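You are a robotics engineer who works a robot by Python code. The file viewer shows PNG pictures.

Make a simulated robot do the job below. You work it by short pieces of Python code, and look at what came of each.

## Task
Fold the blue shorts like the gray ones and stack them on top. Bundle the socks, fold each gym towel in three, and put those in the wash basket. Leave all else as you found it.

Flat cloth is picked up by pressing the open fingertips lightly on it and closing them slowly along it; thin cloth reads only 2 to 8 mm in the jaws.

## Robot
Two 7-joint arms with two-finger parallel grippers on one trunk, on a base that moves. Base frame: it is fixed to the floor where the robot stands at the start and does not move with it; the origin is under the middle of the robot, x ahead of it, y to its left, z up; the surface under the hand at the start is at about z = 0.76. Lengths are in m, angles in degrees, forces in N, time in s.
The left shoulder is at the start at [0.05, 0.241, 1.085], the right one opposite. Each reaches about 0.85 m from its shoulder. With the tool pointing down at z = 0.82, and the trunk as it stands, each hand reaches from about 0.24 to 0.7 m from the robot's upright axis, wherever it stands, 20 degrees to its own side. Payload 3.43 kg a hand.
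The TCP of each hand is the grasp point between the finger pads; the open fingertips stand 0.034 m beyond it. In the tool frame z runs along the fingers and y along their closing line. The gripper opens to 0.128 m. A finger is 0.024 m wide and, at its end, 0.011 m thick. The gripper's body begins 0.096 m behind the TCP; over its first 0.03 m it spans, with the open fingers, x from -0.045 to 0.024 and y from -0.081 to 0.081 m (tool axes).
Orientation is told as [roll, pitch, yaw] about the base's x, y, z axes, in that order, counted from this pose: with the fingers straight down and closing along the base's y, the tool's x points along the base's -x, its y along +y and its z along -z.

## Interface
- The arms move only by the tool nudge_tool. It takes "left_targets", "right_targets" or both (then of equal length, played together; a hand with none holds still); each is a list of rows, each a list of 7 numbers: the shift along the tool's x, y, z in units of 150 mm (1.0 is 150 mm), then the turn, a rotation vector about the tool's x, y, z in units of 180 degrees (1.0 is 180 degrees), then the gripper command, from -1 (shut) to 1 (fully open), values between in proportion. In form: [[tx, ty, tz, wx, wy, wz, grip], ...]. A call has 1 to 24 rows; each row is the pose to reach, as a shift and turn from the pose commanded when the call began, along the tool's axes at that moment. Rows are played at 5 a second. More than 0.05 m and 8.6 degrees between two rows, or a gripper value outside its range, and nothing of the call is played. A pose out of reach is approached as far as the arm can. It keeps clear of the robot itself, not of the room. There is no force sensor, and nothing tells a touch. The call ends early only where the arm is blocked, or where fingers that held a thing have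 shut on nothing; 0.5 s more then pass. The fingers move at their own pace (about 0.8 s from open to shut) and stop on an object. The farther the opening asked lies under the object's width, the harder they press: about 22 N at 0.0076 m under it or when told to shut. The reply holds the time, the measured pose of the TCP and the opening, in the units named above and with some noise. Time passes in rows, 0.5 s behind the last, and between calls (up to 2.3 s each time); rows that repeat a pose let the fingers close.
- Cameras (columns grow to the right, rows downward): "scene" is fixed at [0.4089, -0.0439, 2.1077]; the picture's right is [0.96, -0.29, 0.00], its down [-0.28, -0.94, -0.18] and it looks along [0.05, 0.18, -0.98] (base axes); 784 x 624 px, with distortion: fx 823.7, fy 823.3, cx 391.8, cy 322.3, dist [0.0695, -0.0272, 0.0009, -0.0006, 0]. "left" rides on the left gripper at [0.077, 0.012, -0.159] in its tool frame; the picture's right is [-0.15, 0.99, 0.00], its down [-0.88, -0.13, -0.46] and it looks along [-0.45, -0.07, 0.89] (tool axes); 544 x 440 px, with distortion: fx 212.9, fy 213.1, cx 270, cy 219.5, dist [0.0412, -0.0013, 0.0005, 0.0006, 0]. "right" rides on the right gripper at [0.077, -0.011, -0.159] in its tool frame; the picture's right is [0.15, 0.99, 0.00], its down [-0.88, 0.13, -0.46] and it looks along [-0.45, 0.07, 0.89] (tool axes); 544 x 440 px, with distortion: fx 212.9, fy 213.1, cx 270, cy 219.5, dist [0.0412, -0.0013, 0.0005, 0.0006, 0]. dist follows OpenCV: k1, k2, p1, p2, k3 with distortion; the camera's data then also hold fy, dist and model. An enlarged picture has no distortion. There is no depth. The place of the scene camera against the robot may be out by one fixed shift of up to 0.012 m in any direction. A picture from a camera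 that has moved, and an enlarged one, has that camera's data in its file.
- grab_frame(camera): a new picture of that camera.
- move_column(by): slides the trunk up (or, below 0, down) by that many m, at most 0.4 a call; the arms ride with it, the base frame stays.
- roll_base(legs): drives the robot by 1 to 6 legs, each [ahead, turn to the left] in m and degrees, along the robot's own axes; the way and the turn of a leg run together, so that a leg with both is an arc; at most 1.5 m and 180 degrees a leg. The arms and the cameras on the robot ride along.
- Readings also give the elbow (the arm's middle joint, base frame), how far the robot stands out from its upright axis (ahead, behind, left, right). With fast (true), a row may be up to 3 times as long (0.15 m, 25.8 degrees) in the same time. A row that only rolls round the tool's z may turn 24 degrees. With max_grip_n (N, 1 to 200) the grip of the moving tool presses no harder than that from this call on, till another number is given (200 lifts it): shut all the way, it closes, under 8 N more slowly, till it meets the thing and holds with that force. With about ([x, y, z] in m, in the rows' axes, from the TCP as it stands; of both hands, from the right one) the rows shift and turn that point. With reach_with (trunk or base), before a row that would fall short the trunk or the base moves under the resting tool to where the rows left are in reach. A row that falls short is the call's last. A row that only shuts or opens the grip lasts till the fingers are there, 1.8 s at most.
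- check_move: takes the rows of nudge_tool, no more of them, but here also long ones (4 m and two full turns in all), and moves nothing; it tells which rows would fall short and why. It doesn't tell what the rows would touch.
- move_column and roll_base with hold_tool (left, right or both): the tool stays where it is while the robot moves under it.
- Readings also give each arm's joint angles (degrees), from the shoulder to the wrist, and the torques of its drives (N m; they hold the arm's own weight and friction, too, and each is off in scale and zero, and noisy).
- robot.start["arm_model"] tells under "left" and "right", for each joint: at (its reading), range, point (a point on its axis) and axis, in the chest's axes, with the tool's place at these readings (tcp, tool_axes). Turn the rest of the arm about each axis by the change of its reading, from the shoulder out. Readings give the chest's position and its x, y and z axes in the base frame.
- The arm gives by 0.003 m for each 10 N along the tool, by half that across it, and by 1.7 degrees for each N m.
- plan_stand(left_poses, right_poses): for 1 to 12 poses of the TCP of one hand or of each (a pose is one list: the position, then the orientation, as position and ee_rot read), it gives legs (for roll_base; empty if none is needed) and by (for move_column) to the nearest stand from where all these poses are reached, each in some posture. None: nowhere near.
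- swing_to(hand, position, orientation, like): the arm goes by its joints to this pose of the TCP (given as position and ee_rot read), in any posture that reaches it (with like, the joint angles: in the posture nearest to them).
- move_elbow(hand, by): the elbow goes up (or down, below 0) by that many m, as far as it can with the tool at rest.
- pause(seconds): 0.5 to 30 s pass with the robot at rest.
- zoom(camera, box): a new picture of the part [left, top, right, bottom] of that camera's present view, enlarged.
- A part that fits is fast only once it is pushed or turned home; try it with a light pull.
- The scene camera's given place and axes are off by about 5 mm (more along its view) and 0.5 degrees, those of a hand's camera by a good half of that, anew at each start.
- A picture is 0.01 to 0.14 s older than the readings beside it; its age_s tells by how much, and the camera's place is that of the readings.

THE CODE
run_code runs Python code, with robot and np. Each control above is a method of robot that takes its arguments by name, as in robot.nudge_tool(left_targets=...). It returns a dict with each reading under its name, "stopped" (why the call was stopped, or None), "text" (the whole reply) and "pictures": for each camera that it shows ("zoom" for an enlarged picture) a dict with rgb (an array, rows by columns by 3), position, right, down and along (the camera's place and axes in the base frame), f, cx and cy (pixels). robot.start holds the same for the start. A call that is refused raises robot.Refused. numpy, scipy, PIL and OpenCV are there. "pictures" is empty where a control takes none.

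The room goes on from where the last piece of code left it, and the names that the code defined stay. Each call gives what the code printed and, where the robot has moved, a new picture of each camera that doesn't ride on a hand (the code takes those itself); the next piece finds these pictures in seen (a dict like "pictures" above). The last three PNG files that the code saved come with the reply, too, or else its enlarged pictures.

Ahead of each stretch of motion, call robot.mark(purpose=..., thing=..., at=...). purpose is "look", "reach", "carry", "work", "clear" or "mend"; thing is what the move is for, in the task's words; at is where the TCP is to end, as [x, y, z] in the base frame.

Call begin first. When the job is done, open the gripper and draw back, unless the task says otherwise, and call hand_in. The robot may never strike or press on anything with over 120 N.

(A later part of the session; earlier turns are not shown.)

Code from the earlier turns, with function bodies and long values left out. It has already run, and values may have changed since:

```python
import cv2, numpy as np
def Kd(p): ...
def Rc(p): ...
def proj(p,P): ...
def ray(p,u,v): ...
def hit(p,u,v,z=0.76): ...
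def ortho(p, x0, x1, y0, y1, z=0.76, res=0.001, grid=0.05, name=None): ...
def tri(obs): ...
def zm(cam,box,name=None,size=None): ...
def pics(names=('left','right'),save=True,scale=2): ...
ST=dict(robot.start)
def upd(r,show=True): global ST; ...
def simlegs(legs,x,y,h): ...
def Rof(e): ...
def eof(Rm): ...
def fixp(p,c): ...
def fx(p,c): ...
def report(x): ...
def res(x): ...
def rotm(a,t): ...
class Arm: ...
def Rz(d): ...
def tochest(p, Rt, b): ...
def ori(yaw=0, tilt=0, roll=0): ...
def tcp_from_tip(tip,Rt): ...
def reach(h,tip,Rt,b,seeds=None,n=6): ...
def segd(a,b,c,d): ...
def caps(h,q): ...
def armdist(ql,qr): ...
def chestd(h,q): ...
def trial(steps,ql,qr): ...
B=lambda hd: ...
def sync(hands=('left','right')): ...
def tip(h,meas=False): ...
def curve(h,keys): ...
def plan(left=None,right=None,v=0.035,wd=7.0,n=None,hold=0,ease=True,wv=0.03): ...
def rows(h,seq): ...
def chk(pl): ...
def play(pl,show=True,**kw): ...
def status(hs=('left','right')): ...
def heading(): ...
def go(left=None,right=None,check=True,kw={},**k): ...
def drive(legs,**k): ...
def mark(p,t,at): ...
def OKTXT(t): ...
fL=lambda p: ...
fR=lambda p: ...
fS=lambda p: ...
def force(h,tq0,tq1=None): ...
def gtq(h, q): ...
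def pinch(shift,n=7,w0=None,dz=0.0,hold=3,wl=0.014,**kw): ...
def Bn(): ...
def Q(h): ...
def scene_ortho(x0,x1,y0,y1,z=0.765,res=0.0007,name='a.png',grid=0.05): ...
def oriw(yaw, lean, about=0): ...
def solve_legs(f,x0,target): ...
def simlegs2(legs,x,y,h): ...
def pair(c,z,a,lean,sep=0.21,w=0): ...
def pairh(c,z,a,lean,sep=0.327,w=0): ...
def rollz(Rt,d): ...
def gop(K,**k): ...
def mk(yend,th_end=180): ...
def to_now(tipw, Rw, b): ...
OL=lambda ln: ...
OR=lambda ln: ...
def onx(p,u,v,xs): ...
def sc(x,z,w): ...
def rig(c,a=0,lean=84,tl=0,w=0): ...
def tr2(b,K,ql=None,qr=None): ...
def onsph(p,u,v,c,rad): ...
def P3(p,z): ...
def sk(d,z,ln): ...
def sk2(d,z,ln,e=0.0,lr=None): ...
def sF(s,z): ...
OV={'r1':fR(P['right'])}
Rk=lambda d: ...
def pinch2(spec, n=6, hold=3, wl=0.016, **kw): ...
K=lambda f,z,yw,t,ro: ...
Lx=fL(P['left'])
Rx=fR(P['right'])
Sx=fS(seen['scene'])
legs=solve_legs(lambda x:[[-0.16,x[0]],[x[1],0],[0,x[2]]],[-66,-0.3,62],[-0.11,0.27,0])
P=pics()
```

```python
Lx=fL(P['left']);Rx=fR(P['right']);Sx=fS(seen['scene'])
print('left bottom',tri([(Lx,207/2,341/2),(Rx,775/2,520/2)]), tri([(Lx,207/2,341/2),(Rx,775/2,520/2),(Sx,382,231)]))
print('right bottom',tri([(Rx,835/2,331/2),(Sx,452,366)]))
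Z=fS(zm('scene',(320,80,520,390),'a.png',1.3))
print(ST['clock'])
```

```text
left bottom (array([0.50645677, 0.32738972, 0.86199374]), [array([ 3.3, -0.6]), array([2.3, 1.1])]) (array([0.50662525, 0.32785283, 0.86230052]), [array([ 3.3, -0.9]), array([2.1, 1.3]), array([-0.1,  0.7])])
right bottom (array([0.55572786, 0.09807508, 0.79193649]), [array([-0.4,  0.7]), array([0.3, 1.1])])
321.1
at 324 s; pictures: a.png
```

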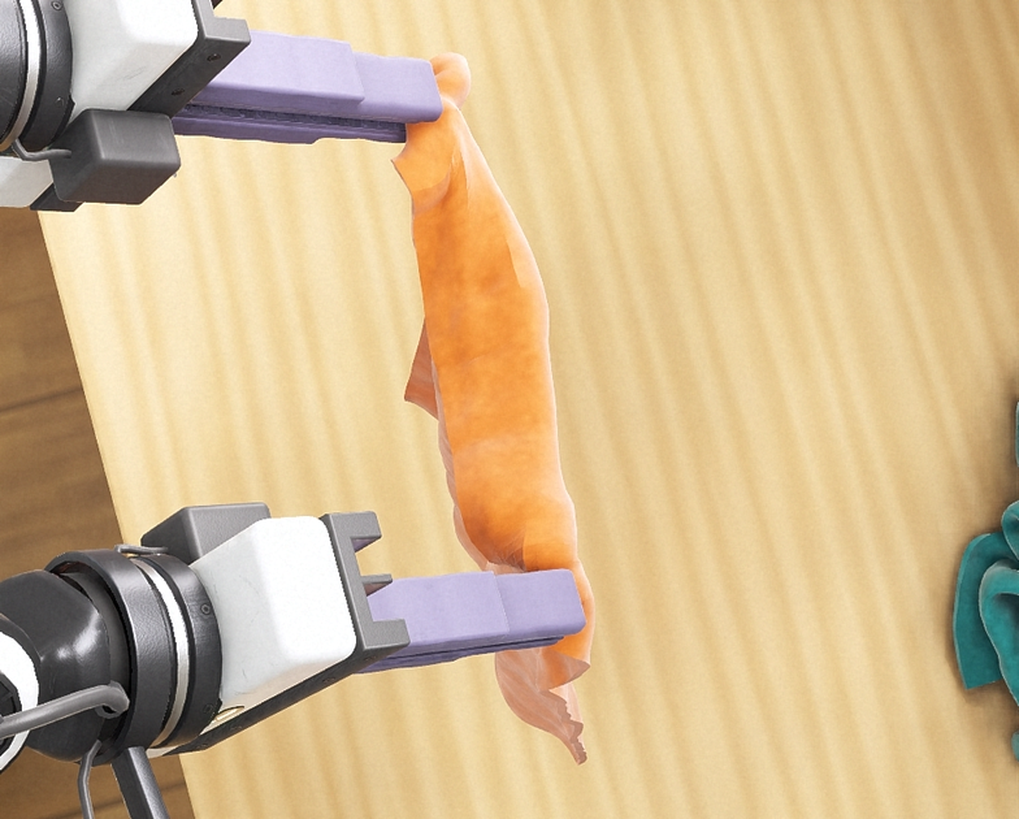

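```python
def pr(x,z,lean,sep=0.216,w=0,yc=0.26,a=-1.1): return pair((x,yc+np.tan(np.radians(a))*(x-0.45)),z,a,lean,sep,w)
mark('work','orange gym towel',[0.32,0.26,0.92])
K=[pr(0.62,1.28,60),pr(0.685,1.245,66)]
gop(K,v=0.022)
K=[pr(0.66,1.208,63),pr(0.615,1.183,58),pr(0.47,1.04,40),pr(0.33,0.895,15)]
gop(K,v=0.025)
P=pics()
Z=scene_ortho(0.28,0.75,0.05,0.47,z=0.763,res=0.0006,name='a.png')
```

```text
left tip [0.6869 0.3645 1.2446] err mm [-0.2  1.1 -0.4] rot [66.0, -0.2, -90.8] w 0.0046 q [110, 13, -76, 54, 51, -67, -45] tq [17.32, 0.85, 4.12, 0.16, -0.77, 1.01, 0.01]
right tip [0.6831 0.1482 1.245 ] err mm [0.2 0.7 0. ] rot [-65.9, -0.1, 88.8] w 0.0025 q [123, 9, -106, 50, 75, -54, -40] tq [17.0, 1.15, 4.49, -2.23, -0.7, 0.55, 0.15]
t 326.9 chest [-0.1052, 0.2726, 1.1123] hd -2.1
left tip [0.3324 0.3709 0.8944] err mm [ 0.4  0.6 -0.6] rot [14.7, -0.1, -91.1] w 0.0045 q [87, 36, -79, 119, 78, -98, -8] tq [13.11, 0.34, 5.3, 0.1, -0.35, 0.04, 0.04]
right tip [0.3281 0.155  0.8953] err mm [0.2 0.7 0.3] rot [-15.0, 0.1, 88.7] w 0.0025 q [119, 30, -113, 118, 93, -71, -6] tq [11.84, -0.18, 5.74, -1.95, -0.22, -0.1, 0.08]
t 331.9 chest [-0.1053, 0.2725, 1.1124] hd -2.1
at 332 s; pictures: scene, left.png, right.png, a.png
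```

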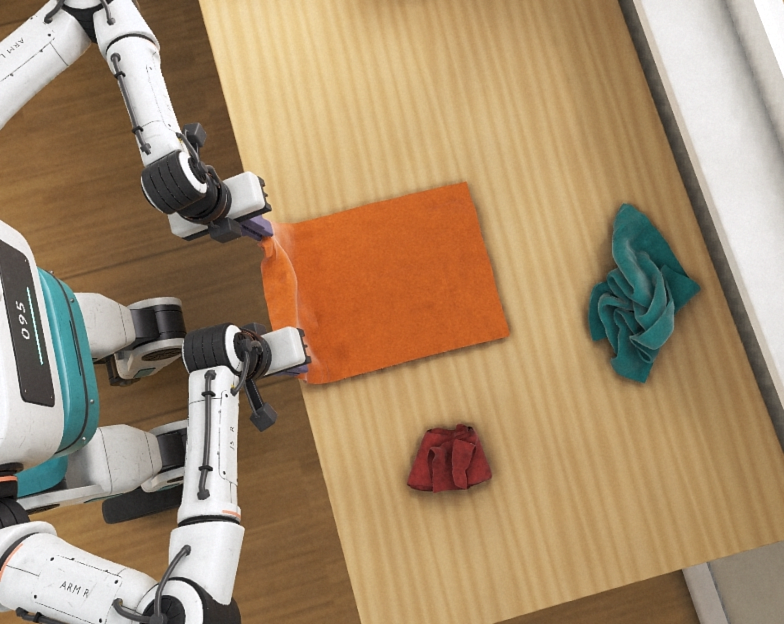

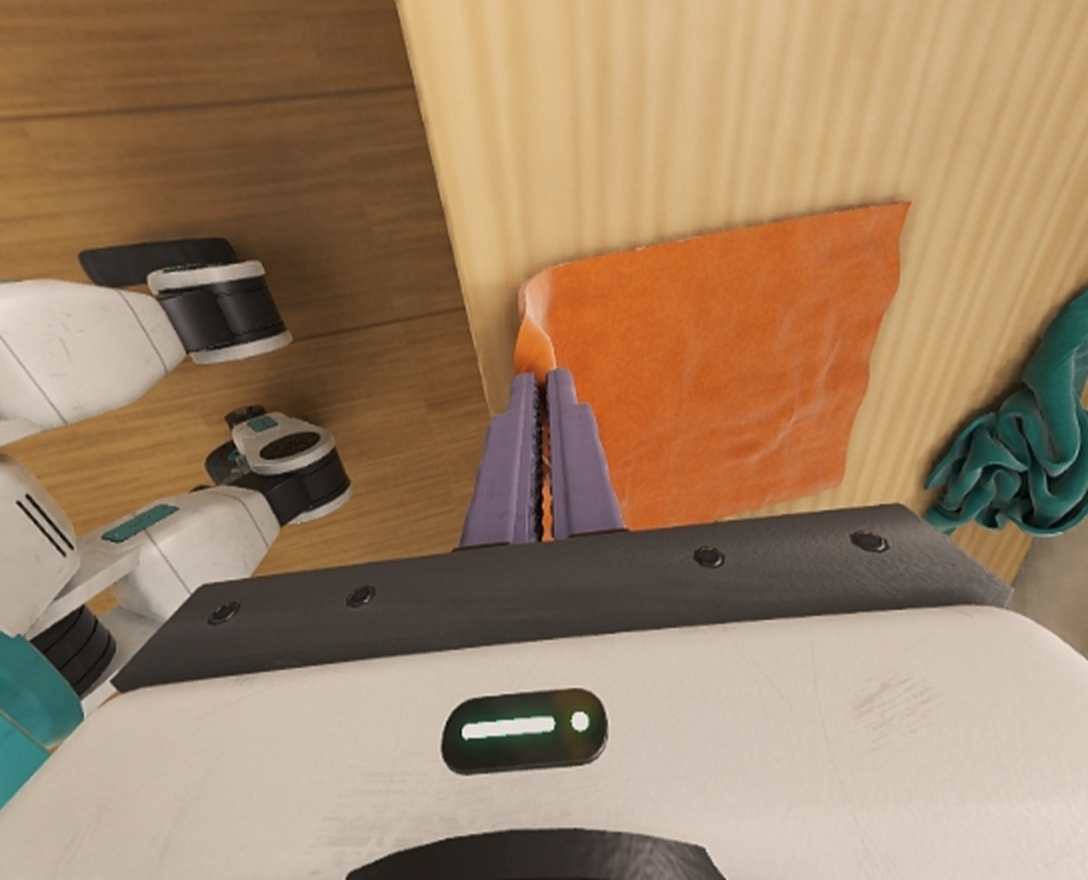

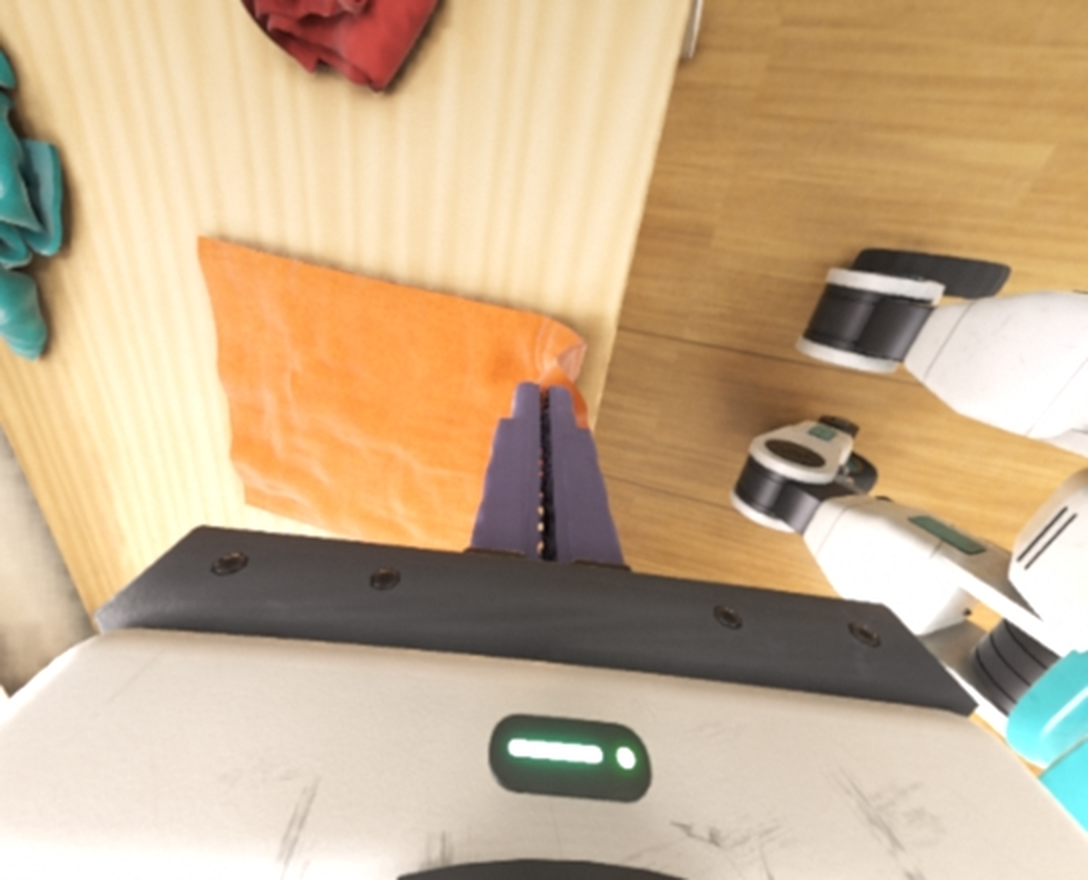

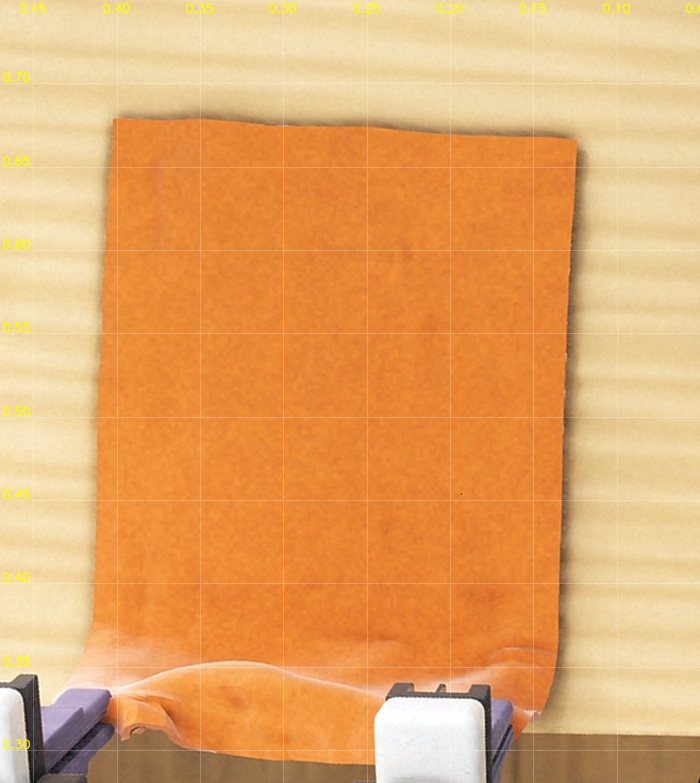

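```python
b=Bn(); b2=(*simlegs2([[0.085,0]],*b[:3]),b[3]); print(b2)
def pd(x,z,lean,yw=0,sep=0.216,w=0,yc=0.257,a=-2.3,x0=0.475):
    # pair of hands, turned by yw (+: the inner ends of the fingers' width point ahead), leaning along their closing lines
    d=Rz(a)@[0,sep/2,0]; c=np.array([x,yc+np.tan(np.radians(a))*(x-x0),z])
    return (c+d,oriw(-90+a+yw,lean,a+yw),w),(c-d,oriw(90+a-yw,lean,a-yw),w)
ql=np.array(ST['left_joint angles']);qr=np.array(ST['right_joint angles'])
KK=[pd(0.33,0.895,15),pd(0.39,0.865,-3,10),pd(0.445,0.818,-18,22),pd(0.475,0.776,-28,30),pd(0.50,0.776,-24,30,sep=0.24)]
ql,qr=trial([(b2,k[0][:2],k[1][:2]) for k in KK],ql,qr)
trial([(b2,((0.655,0.38,0.765),ori(-47,15)),((0.645,0.146,0.765),ori(43,15))),(b2,((0.655,0.38,0.765),ori(-67,15)),((0.645,0.146,0.765),ori(63,15)))]+[(b2,k[0][:2],k[1][:2]) for k in [pd(0.52,0.9,10,0),pd(0.375,0.775,35,-20)]],ql,qr)
```

```text
(np.float64(-0.020357086528814225), np.float64(0.2693852847599427), np.float64(-2.1), 1.1124)
hd -2.1 L [0.33 0.37 0.9 ] [  88   36  -78  136   82 -101    7] 0.0 R [0.33 0.15 0.9 ] [ 123   31 -111  135   93  -71   10] 0.0 (np.float64(0.126), 'bar', 'bar') (np.float64(0.079), 'bar') (np.float64(0.079), 'bar') span 0.216
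hd -2.1 L [0.39 0.37 0.86] [  83   33  -77  107   90 -100   -7] 0.0 R [0.39 0.15 0.86] [ 110   29 -110  106  108  -76   -9] 0.0 (np.float64(0.108), 'bar', 'bar') (np.float64(0.186), 'bar') (np.float64(0.185), 'bar') span 0.216
hd -2.1 L [0.45 0.37 0.82] [  78   26  -77   76   95 -100  -17] 0.0 R [0.44 0.15 0.82] [  97   23 -109   76  118  -82  -21] 0.0 (np.float64(0.119), 'bar', 'bar') (np.float64(0.227), 'fore') (np.float64(0.225), 'fore') span 0.216
hd -2.1 L [0.48 0.36 0.78] [  74   18  -76   51   98 -100  -27] 0.0 R [0.47 0.15 0.78] [  87   16 -107   51  124  -88  -30] 0.0 (np.float64(0.146), 'bar', 'bar') (np.float64(0.207), 'fore') (np.float64(0.212), 'fore') span 0.216
hd -2.1 L [0.5  0.38 0.78] [ 76  16 -78  46  95 -99 -30] 0.0 R [0.5  0.14 0.78] [  88   15 -107   46  122  -88  -32] 0.0 (np.float64(0.158), 'bar', 'bar') (np.float64(0.206), 'fore') (np.float64(0.209), 'fore') span 0.24
hd -2.1 L [0.66 0.38 0.76] [ 77  16 -79  44  81 -72 -18] 0.0 R [0.64 0.15 0.76] [  89   10 -111   42  110  -61  -17] 0.0 (np.float64(0.12), 'bar', 'bar') (np.float64(0.206), 'fore') (np.float64(0.2), 'fore') span 0.234
hd -2.1 L [0.66 0.38 0.76] [ 78  11 -76  31  85 -75 -48] 0.0 R [0.64 0.15 0.76] [  85    6 -106   28  114  -68  -47] 0.0 (np.float64(0.166), 'bar', 'bar') (np.float64(0.196), 'fore') (np.float64(0.191), 'fore') span 0.234
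hd -2.1 L [0.52 0.36 0.9 ] [ 90  27 -80  88  81 -95 -30] 0.0 R [0.52 0.15 0.9 ] [ 111   23 -110   88  101  -75  -29] 0.0 (np.float64(0.126), 'bar', 'bar') (np.float64(0.227), 'fore') (np.float64(0.211), 'fore') span 0.216
hd -2.1 L [0.38 0.37 0.78] [ 65  50 -95 141  27 -77 -14] 0.0 R [0.37 0.15 0.78] [  87   42 -117  140   28  -72    3] 0.0 (np.float64(0.152), 'bar', 'bar') (np.float64(0.065), 'fore') (np.float64(0.064), 'fore') span 0.216
at 332 s; pictures: none, as the robot has not moved
```

```python
mark('work','orange gym towel',[0.475,0.257,0.808])
drive([[0.085,0]],hold_tool='both')
gop([pd(0.355,0.884,6,4),pd(0.395,0.862,-5,11),pd(0.445,0.818,-18,22),pd(0.474,0.779,-28,30)],v=0.018)
P=pics()
Z=scene_ortho(0.28,0.75,0.05,0.47,z=0.765,res=0.0006,name='a.png')
```

```text
stopped None
left tip [0.3331 0.3708 0.895 ] err mm [0. 0. 0.] rot [15.0, -0.1, -91.1] w 0.0045 q [88, 36, -78, 136, 82, -101, 8] tq [10.91, 0.63, 4.2, -0.61, -0.26, 0.04, 0.04]
right tip [0.3294 0.1552 0.895 ] err mm [0. 0. 0.] rot [-15.1, 0.1, 88.8] w 0.0025 q [123, 31, -111, 134, 93, -71, 9] tq [10.22, -0.29, 5.06, -1.07, -0.29, -0.22, 0.17]
t 334.8 chest [-0.0197, 0.2694, 1.1125] hd -2.0
left tip [0.4778 0.3652 0.7794] err mm [-0.5  0.3  0.4] rot [-28.1, 0.0, -62.5] w 0.0046 q [75, 18, -77, 52, 99, -100, -26] tq [17.68, 1.13, 3.8, 1.73, 0.35, 0.0, 0.05]
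right tip [0.4698 0.1492 0.7792] err mm [0.1 0.1 0.2] rot [28.0, -0.1, 57.6] w 0.0025 q [89, 17, -109, 52, 126, -87, -30] tq [17.79, 1.05, 4.8, -0.35, 0.37, -0.22, 0.12]
t 337.9 chest [-0.0196, 0.2695, 1.1125] hd -2.0
at 338 s; pictures: scene, left.png, right.png, a.png
```

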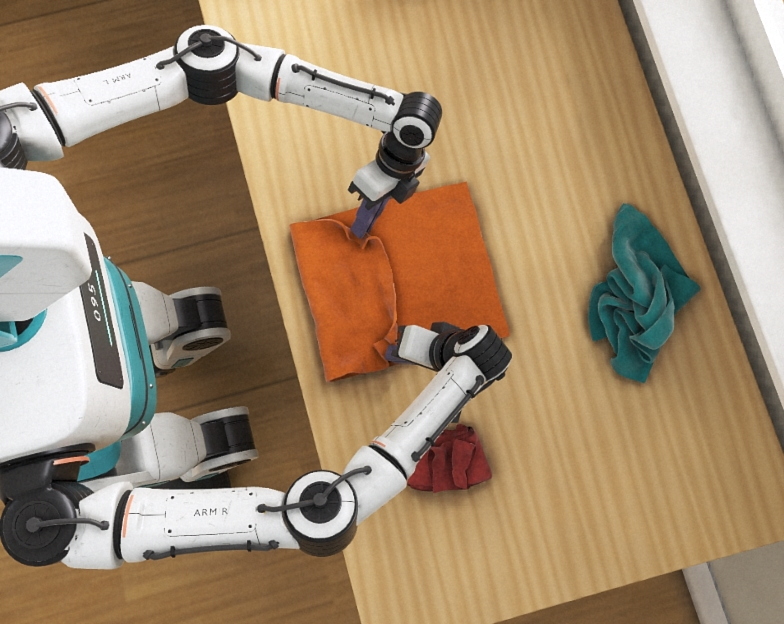

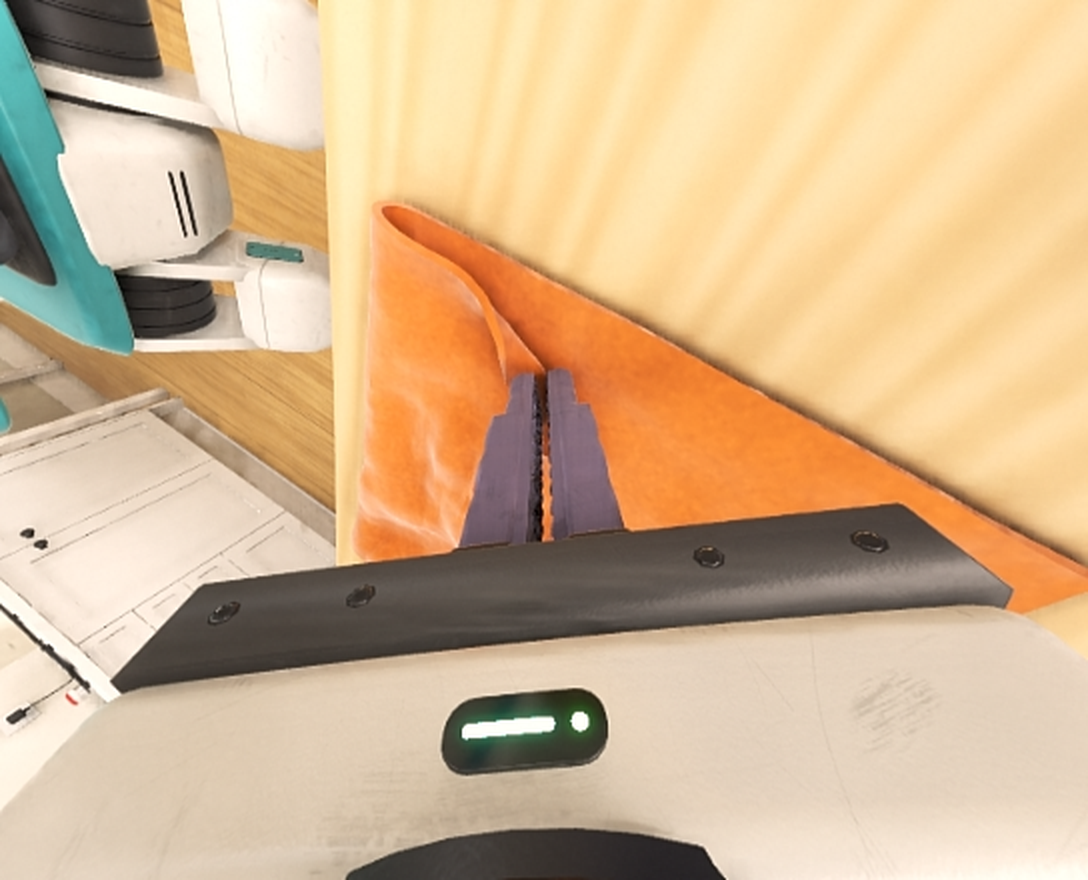

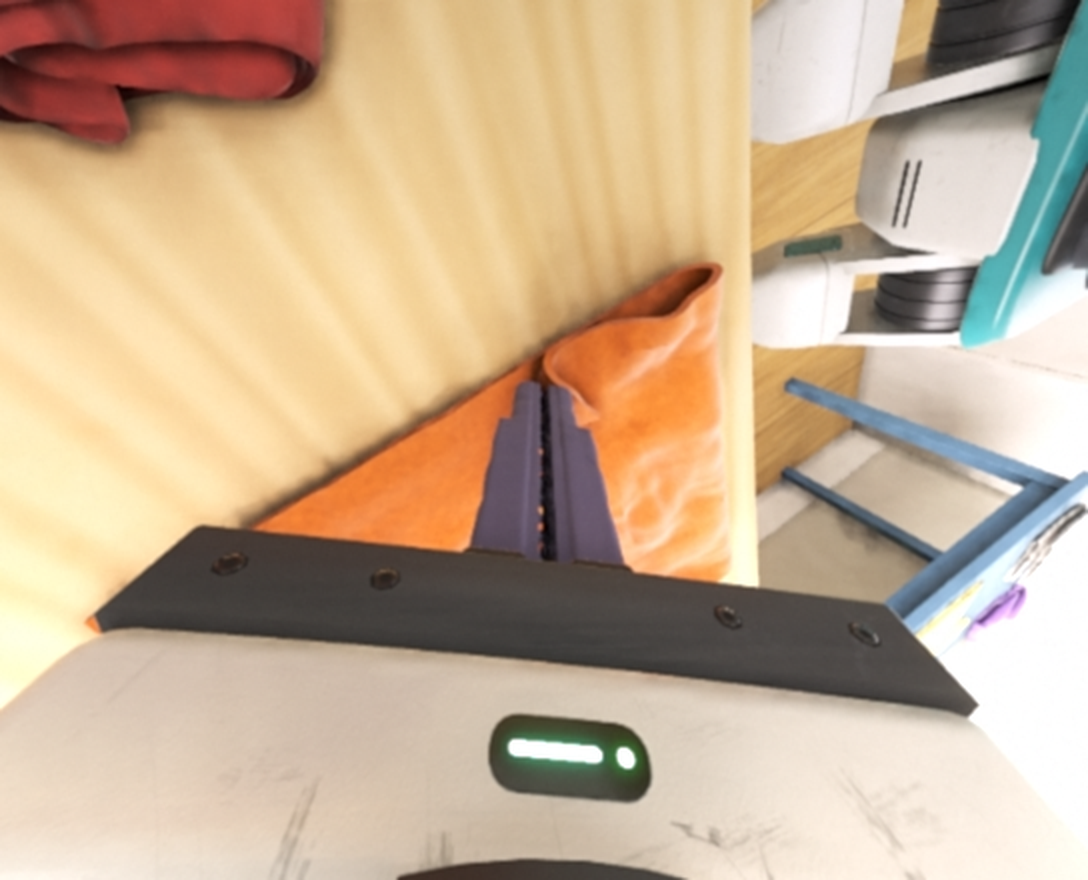

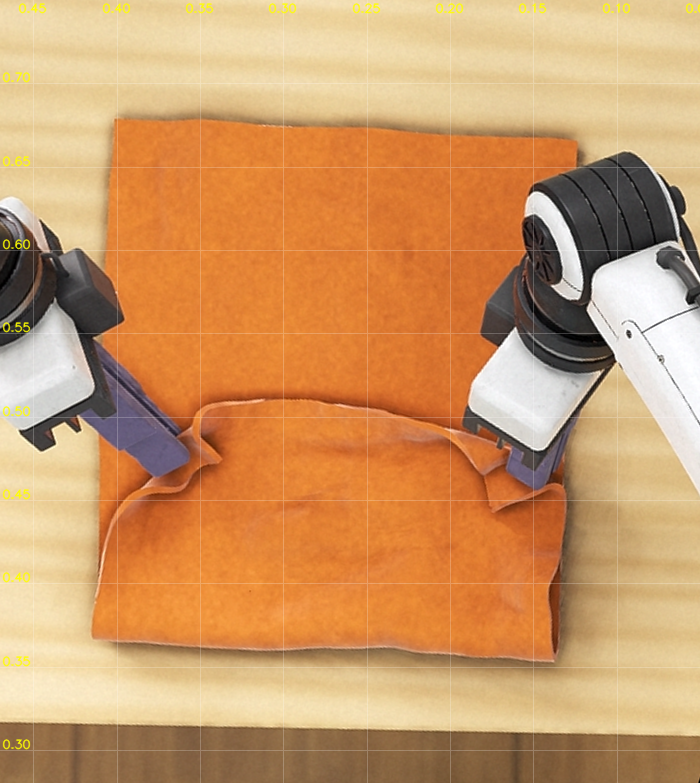

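```python
gop([pd(0.467,0.774,-28,32),pd(0.472,0.777,-26,34,sep=0.226,w=0.02),pd(0.492,0.776,-20,36,sep=0.262,w=0.02),pd(0.512,0.776,-15,38,sep=0.30,w=0.02)],v=0.012,wv=0.008,ease=False)
FL=np.array([0.678,0.402]);FR=np.array([0.666,0.124]); aT=-2.3
def cornerkey(h,C,z,d,w,a,lean=14,phi=35):
    # far corner C; the fingers close along a line phi off the towel's length; the outer pad stands d in from the corner on the diagonal
    s=1 if h=='left' else -1
    o=C-d*(Rz(a+s*45)@[1,0,0])[:2]; c=o-(w/2)*(Rz(a+s*phi)@[1,0,0])[:2]
    return (P3(c,z),ori(a+s*(phi-90),lean),w)
mark('reach','orange gym towel',cornerkey('right',FR,0.798,0.014,0.03,aT)[0])
gop([pd(0.55,0.80,-5,38,sep=0.285,w=0.028),(cornerkey('left',FL,0.80,0.014,0.03,aT),cornerkey('right',FR,0.80,0.014,0.03,aT))],v=0.03)
P=pics()
Z=scene_ortho(0.28,0.75,0.05,0.47,z=0.765,res=0.0006,name='a.png')
```

```text
left tip [0.5183 0.4058 0.7761] err mm [0.3 0.4 0.1] rot [-15.1, 0.1, -54.2] w 0.0198 q [77, 25, -80, 61, 92, -93, -17] tq [16.52, 0.17, 4.63, 1.02, 0.3, 0.02, -0.01]
right tip [0.5049 0.106  0.7759] err mm [-1.   0.4 -0.1] rot [15.2, 0.1, 49.9] w 0.0201 q [94, 22, -115, 62, 120, -76, -20] tq [17.51, 0.88, 6.1, -0.89, 0.31, -0.17, 0.11]
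t 341.0 chest [-0.0194, 0.2694, 1.1125] hd -2.0
left tip [0.6547 0.3852 0.7995] err mm [-0.4  0.8 -0.5] rot [0.1, -13.9, -57.0] w 0.0288 q [80, 14, -77, 40, 83, -78, -31] tq [18.21, 0.49, 3.52, 1.62, 0.17, 0.35, 0.03]
right tip [0.6438 0.1438 0.7997] err mm [-0.7  0.4 -0.3] rot [0.1, -14.0, 52.8] w 0.031 q [92, 10, -110, 39, 114, -66, -30] tq [18.26, 1.14, 4.14, -0.98, 0.14, 0.08, 0.08]
t 343.3 chest [-0.0194, 0.2694, 1.1138] hd -2.0
at 343 s; pictures: scene, left.png, right.png, a.png
```

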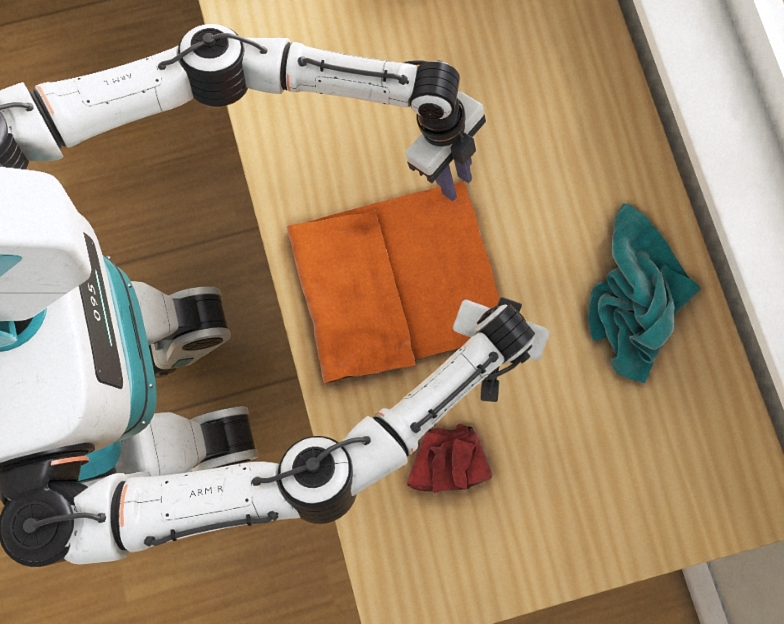

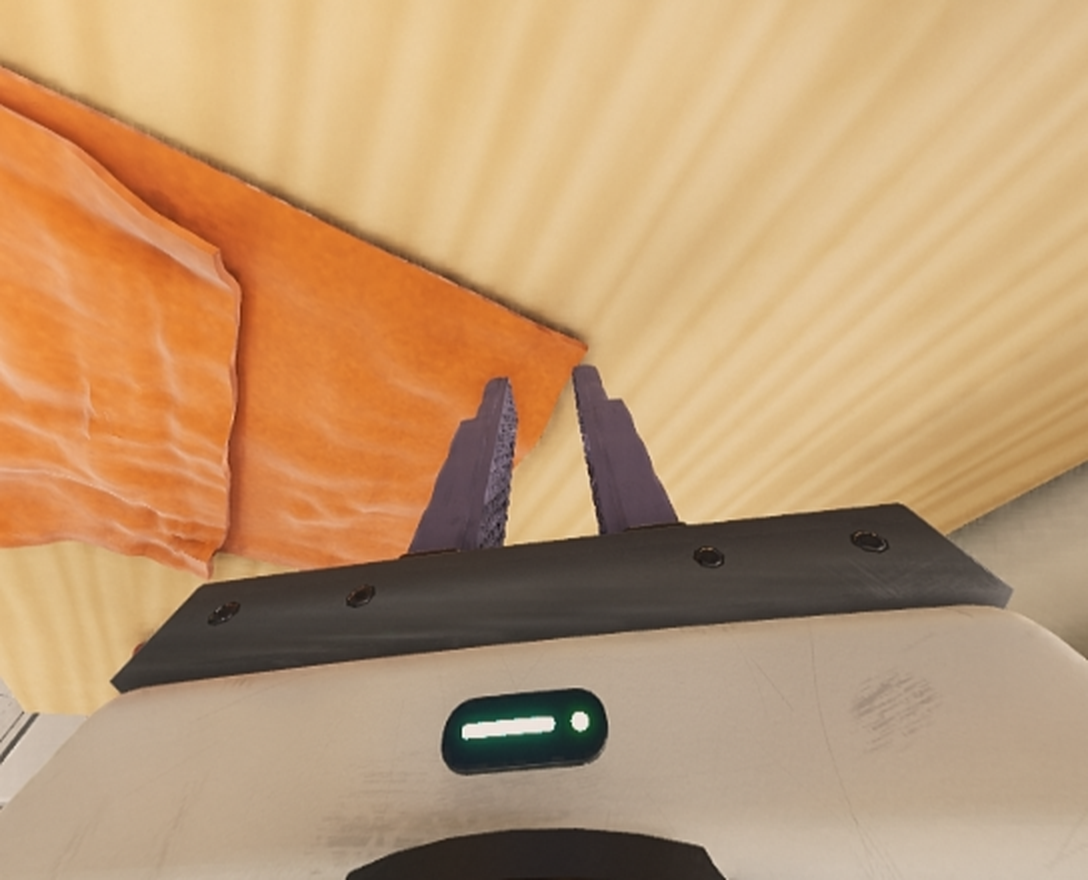

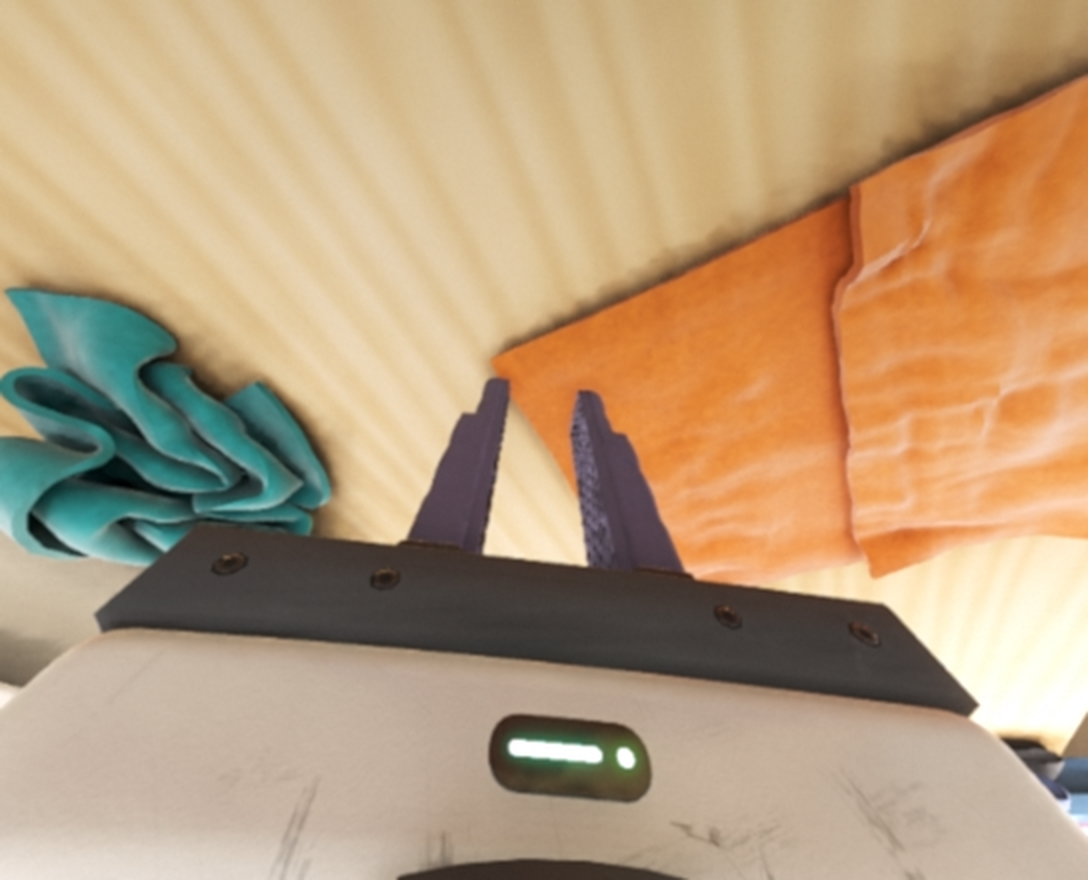

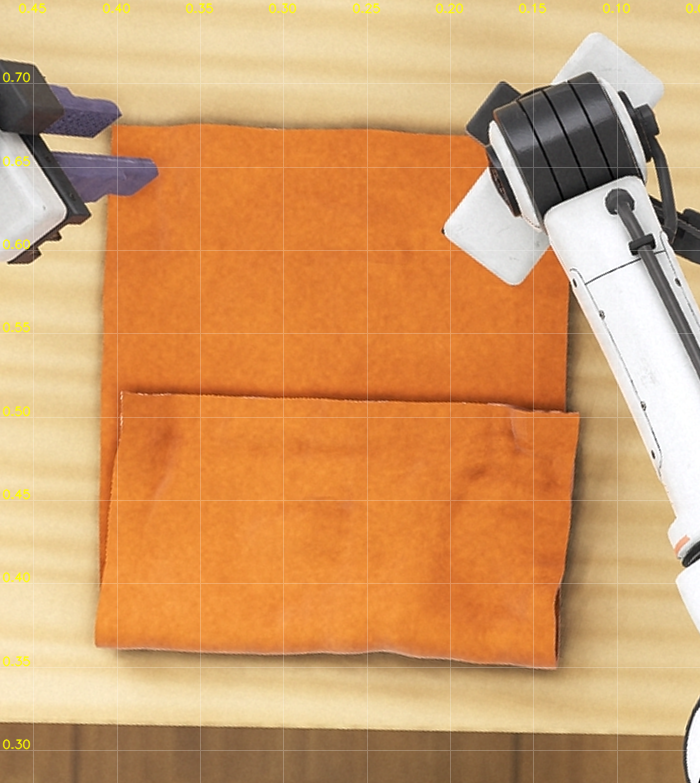

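```python
Lx=fL(P['left']);Rx=fR(P['right']); OV['r5']=Rx
FL=hit(Lx,587/2,348/2,0.763)[:2];FR=hit(Rx,493/2,358/2,0.763)[:2]; print(FL,FR)
def cornerkey(h,C,z,d,w,a,lean=14,phi=35,back=0.0):
    s=1 if h=='left' else -1; e=(Rz(a+s*phi)@[1,0,0])[:2]
    o=C-d*(Rz(a+s*45)@[1,0,0])[:2]; c=o-(w/2+back)*e+0.006*(Rz(a+s*(phi-90))@[1,0,0])[:2]
    return (P3(c,z),ori(a+s*(phi-90),lean),w)
ck=lambda z,back=0: (cornerkey('left',FL,z,0.016,0.034,aT,back=back),cornerkey('right',FR,z,0.016,0.034,aT,back=back))
gop([ck(0.778),ck(0.763)],v=0.014)
k=ck(0.763,0.011)
pinch2({'left':k[0][:2],'right':k[1][:2]},n=6,wl=0.014,max_grip_n=14)
P=pics()
```

```text
[0.67643421 0.399018  ] [0.66488185 0.12742269]
left tip [0.6541 0.3742 0.7661] err mm [0.5 0.2 3.1] rot [0.2, -14.0, -57.1] w 0.0338 q [78, 12, -77, 37, 82, -74, -32] tq [15.28, -0.64, 2.46, 1.09, 0.09, 0.26, -0.06]
right tip [0.6435 0.1549 0.7659] err mm [-0.6  0.6  2.9] rot [0.1, -14.2, 52.8] w 0.034 q [87, 7, -110, 35, 112, -64, -30] tq [16.1, -0.03, 3.37, -0.45, -0.05, 0.06, 0.12]
t 344.5 chest [-0.0203, 0.2694, 1.1141] hd -2.0
left tip [0.645  0.3677 0.766 ] err mm [ 0.7 -0.3  3. ] rot [0.3, -14.1, -57.3] w 0.0039 q [77, 14, -77, 42, 81, -74, -29] tq [14.9, 0.03, 2.49, 1.34, 0.22, -0.09, 0.02]
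right tip [0.636  0.1615 0.766 ] err mm [0.6 0.5 3. ] rot [0.1, -14.2, 52.7] w 0.005 q [88, 9, -110, 40, 111, -63, -27] tq [15.26, 0.23, 3.66, -0.27, 0.18, -0.15, 0.19]
t 347.0 chest [-0.0201, 0.2694, 1.1138] hd -2.0
at 347 s; pictures: scene, left.png, right.png
```

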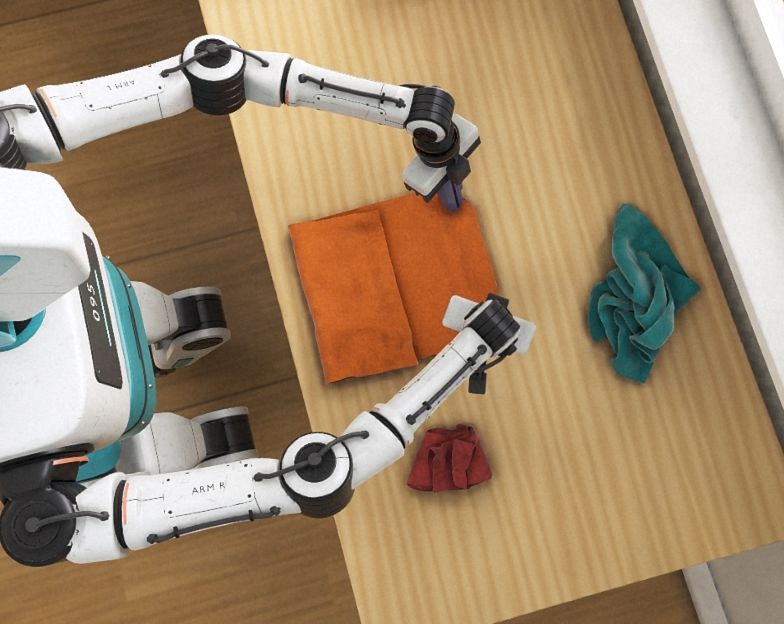

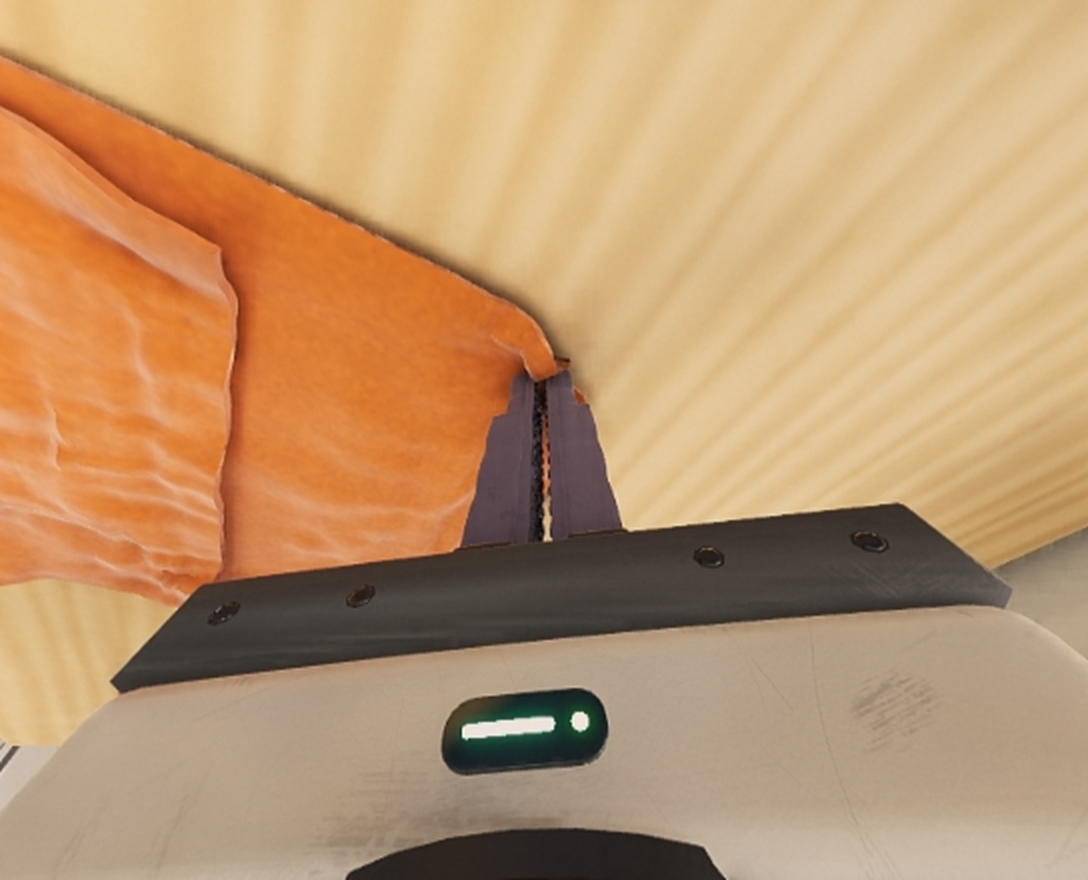

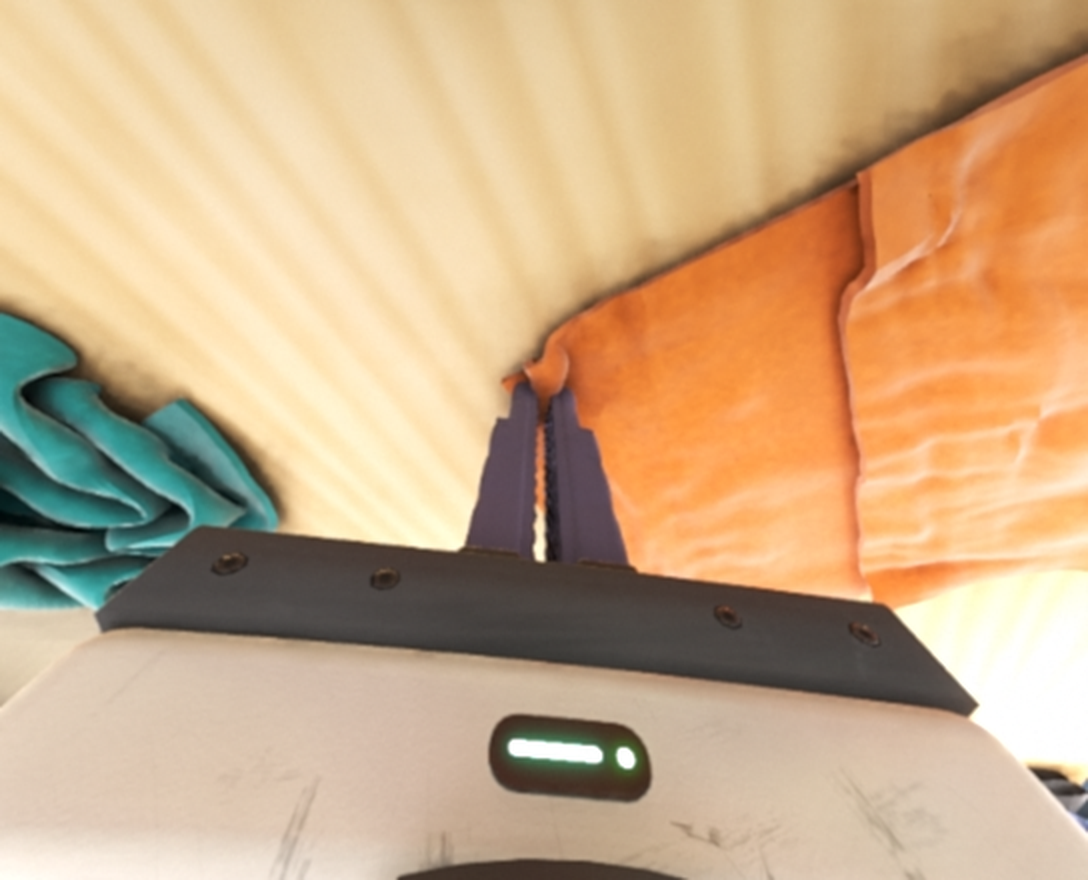

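```python
q2=lambda x,z,lean,yw,sep=0.207,w=0: pd(x,z,lean,yw,sep,w,yc=0.2645,x0=0.64)
mark('work','orange gym towel',[0.385,0.274,0.81])
gop([q2(0.627,0.805,4,27),q2(0.588,0.85,10,15),q2(0.52,0.872,18,0),q2(0.45,0.845,26,-15,0.209),q2(0.401,0.783,32,-30,0.212)],v=0.022)
P=pics()
Z=scene_ortho(0.28,0.75,0.05,0.47,z=0.768,res=0.0006,name='a.png')
```

```text
left tip [0.4035 0.3791 0.7835] err mm [-1.7 -0.9  0.5] rot [31.8, -0.3, -122.4] w 0.0034 q [75, 56, -97, 135, 43, -64, -31] tq [9.7, 2.1, 4.24, 1.54, -0.59, -0.49, -0.11]
right tip [0.3949 0.1703 0.784 ] err mm [-1.9  2.1  1. ] rot [-32.3, -0.3, 117.9] w 0.0048 q [103, 38, -128, 134, 39, -54, -4] tq [11.34, 0.87, 4.77, 1.04, -0.26, -0.61, -0.01]
t 350.9 chest [-0.0192, 0.2695, 1.1114] hd -2.0
at 351 s; pictures: scene, left.png, right.png, a.png
```

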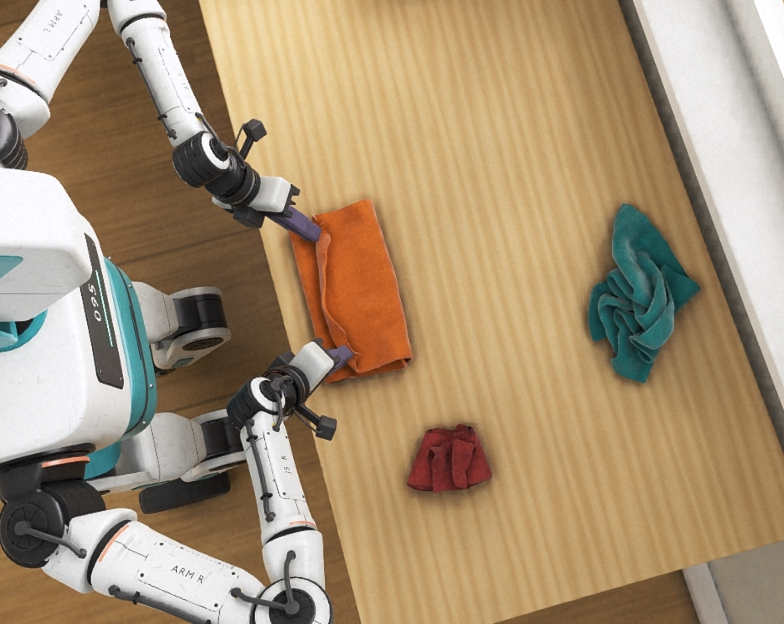

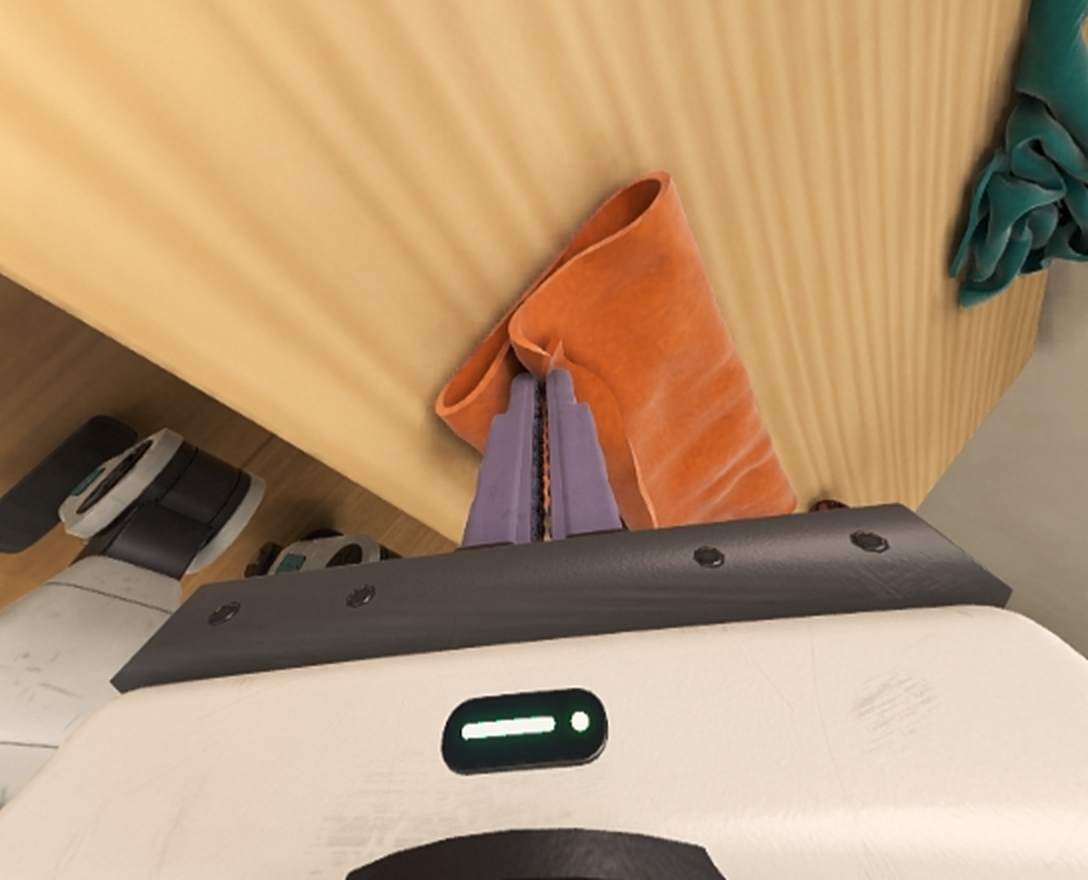

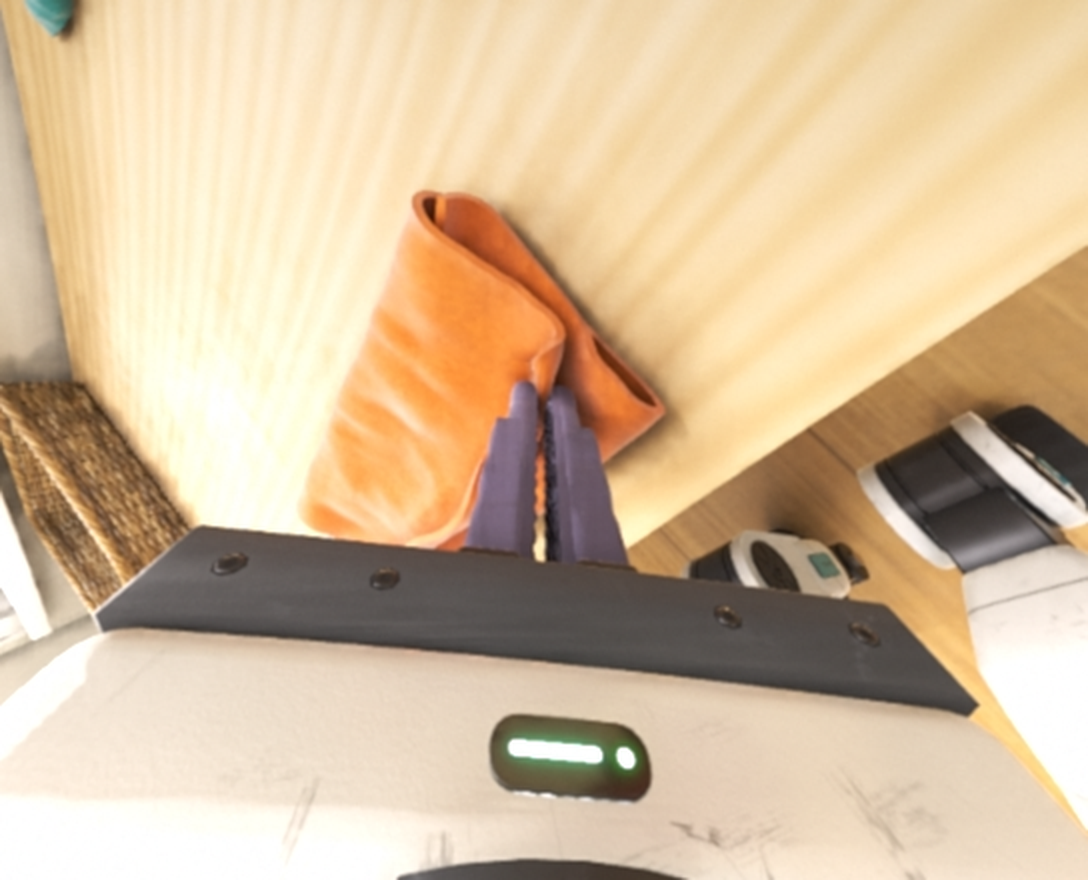

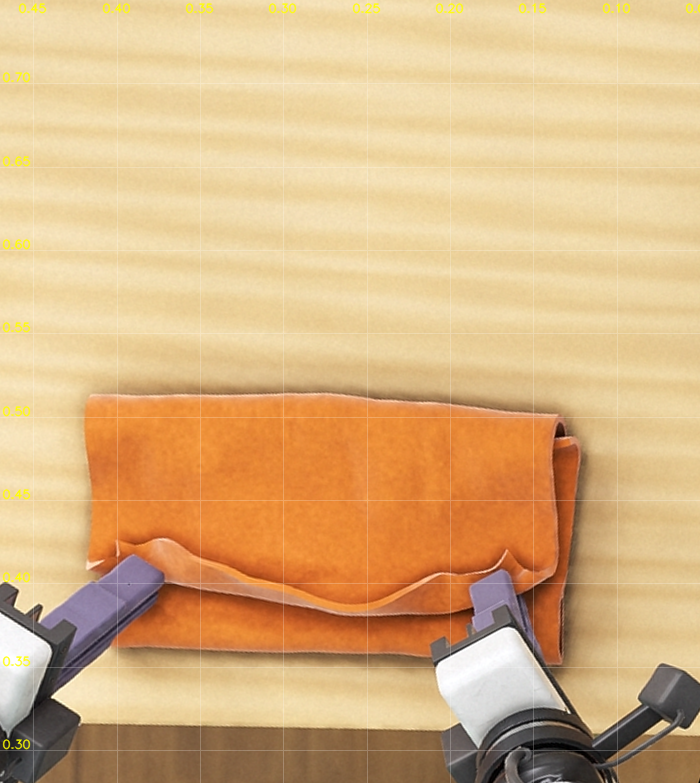

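```python
q2=lambda x,z,lean,yw,sep=0.207,w=0: pd(x,z,lean,yw,sep,w,yc=0.2615,x0=0.64)
mark('clear','orange gym towel',[0.37,0.27,0.86])
gop([q2(0.408,0.777,32,-31,0.212),q2(0.404,0.782,29,-33,0.222,0.02),q2(0.384,0.783,22,-35,0.256,0.02),q2(0.364,0.785,16,-36,0.292,0.02)],v=0.012,wv=0.008,ease=False)
gop([q2(0.36,0.80,14,-34,0.31,0.024),q2(0.40,0.87,16,-20,0.36,0.03)],v=0.03)
P=pics()
Z=scene_ortho(0.28,0.75,0.05,0.47,z=0.768,res=0.0006,name='a.png')
```

```text
left tip [0.3694 0.4182 0.7851] err mm [-0.5 -0.3  0.1] rot [16.0, 0.0, -128.2] w 0.0204 q [82, 57, -97, 132, 67, -71, -48] tq [9.62, 1.3, 4.65, 0.78, -0.06, 0.37, -0.07]
right tip [0.3573 0.127  0.7851] err mm [-0.8  0.3  0.1] rot [-15.9, -0.1, 123.7] w 0.0198 q [109, 43, -126, 131, 70, -54, -32] tq [10.84, -0.62, 5.68, 0.43, -0.05, -0.01, 0.03]
t 353.1 chest [-0.0195, 0.2694, 1.1123] hd -2.0
left tip [0.4073 0.4513 0.8706] err mm [0.  0.3 0.6] rot [15.9, 0.2, -112.2] w 0.0301 q [93, 59, -90, 128, 81, -81, -40] tq [10.66, 0.25, 5.26, -0.7, -0.22, 0.37, -0.04]
right tip [0.3924 0.0914 0.8705] err mm [-0.4  0.2  0.5] rot [-15.9, 0.1, 107.5] w 0.0288 q [121, 47, -121, 128, 88, -64, -31] tq [10.24, -1.74, 6.3, -0.91, -0.14, -0.03, 0.15]
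t 354.6 chest [-0.0194, 0.2695, 1.1116] hd -2.0
at 355 s; pictures: scene, left.png, right.png, a.png
```

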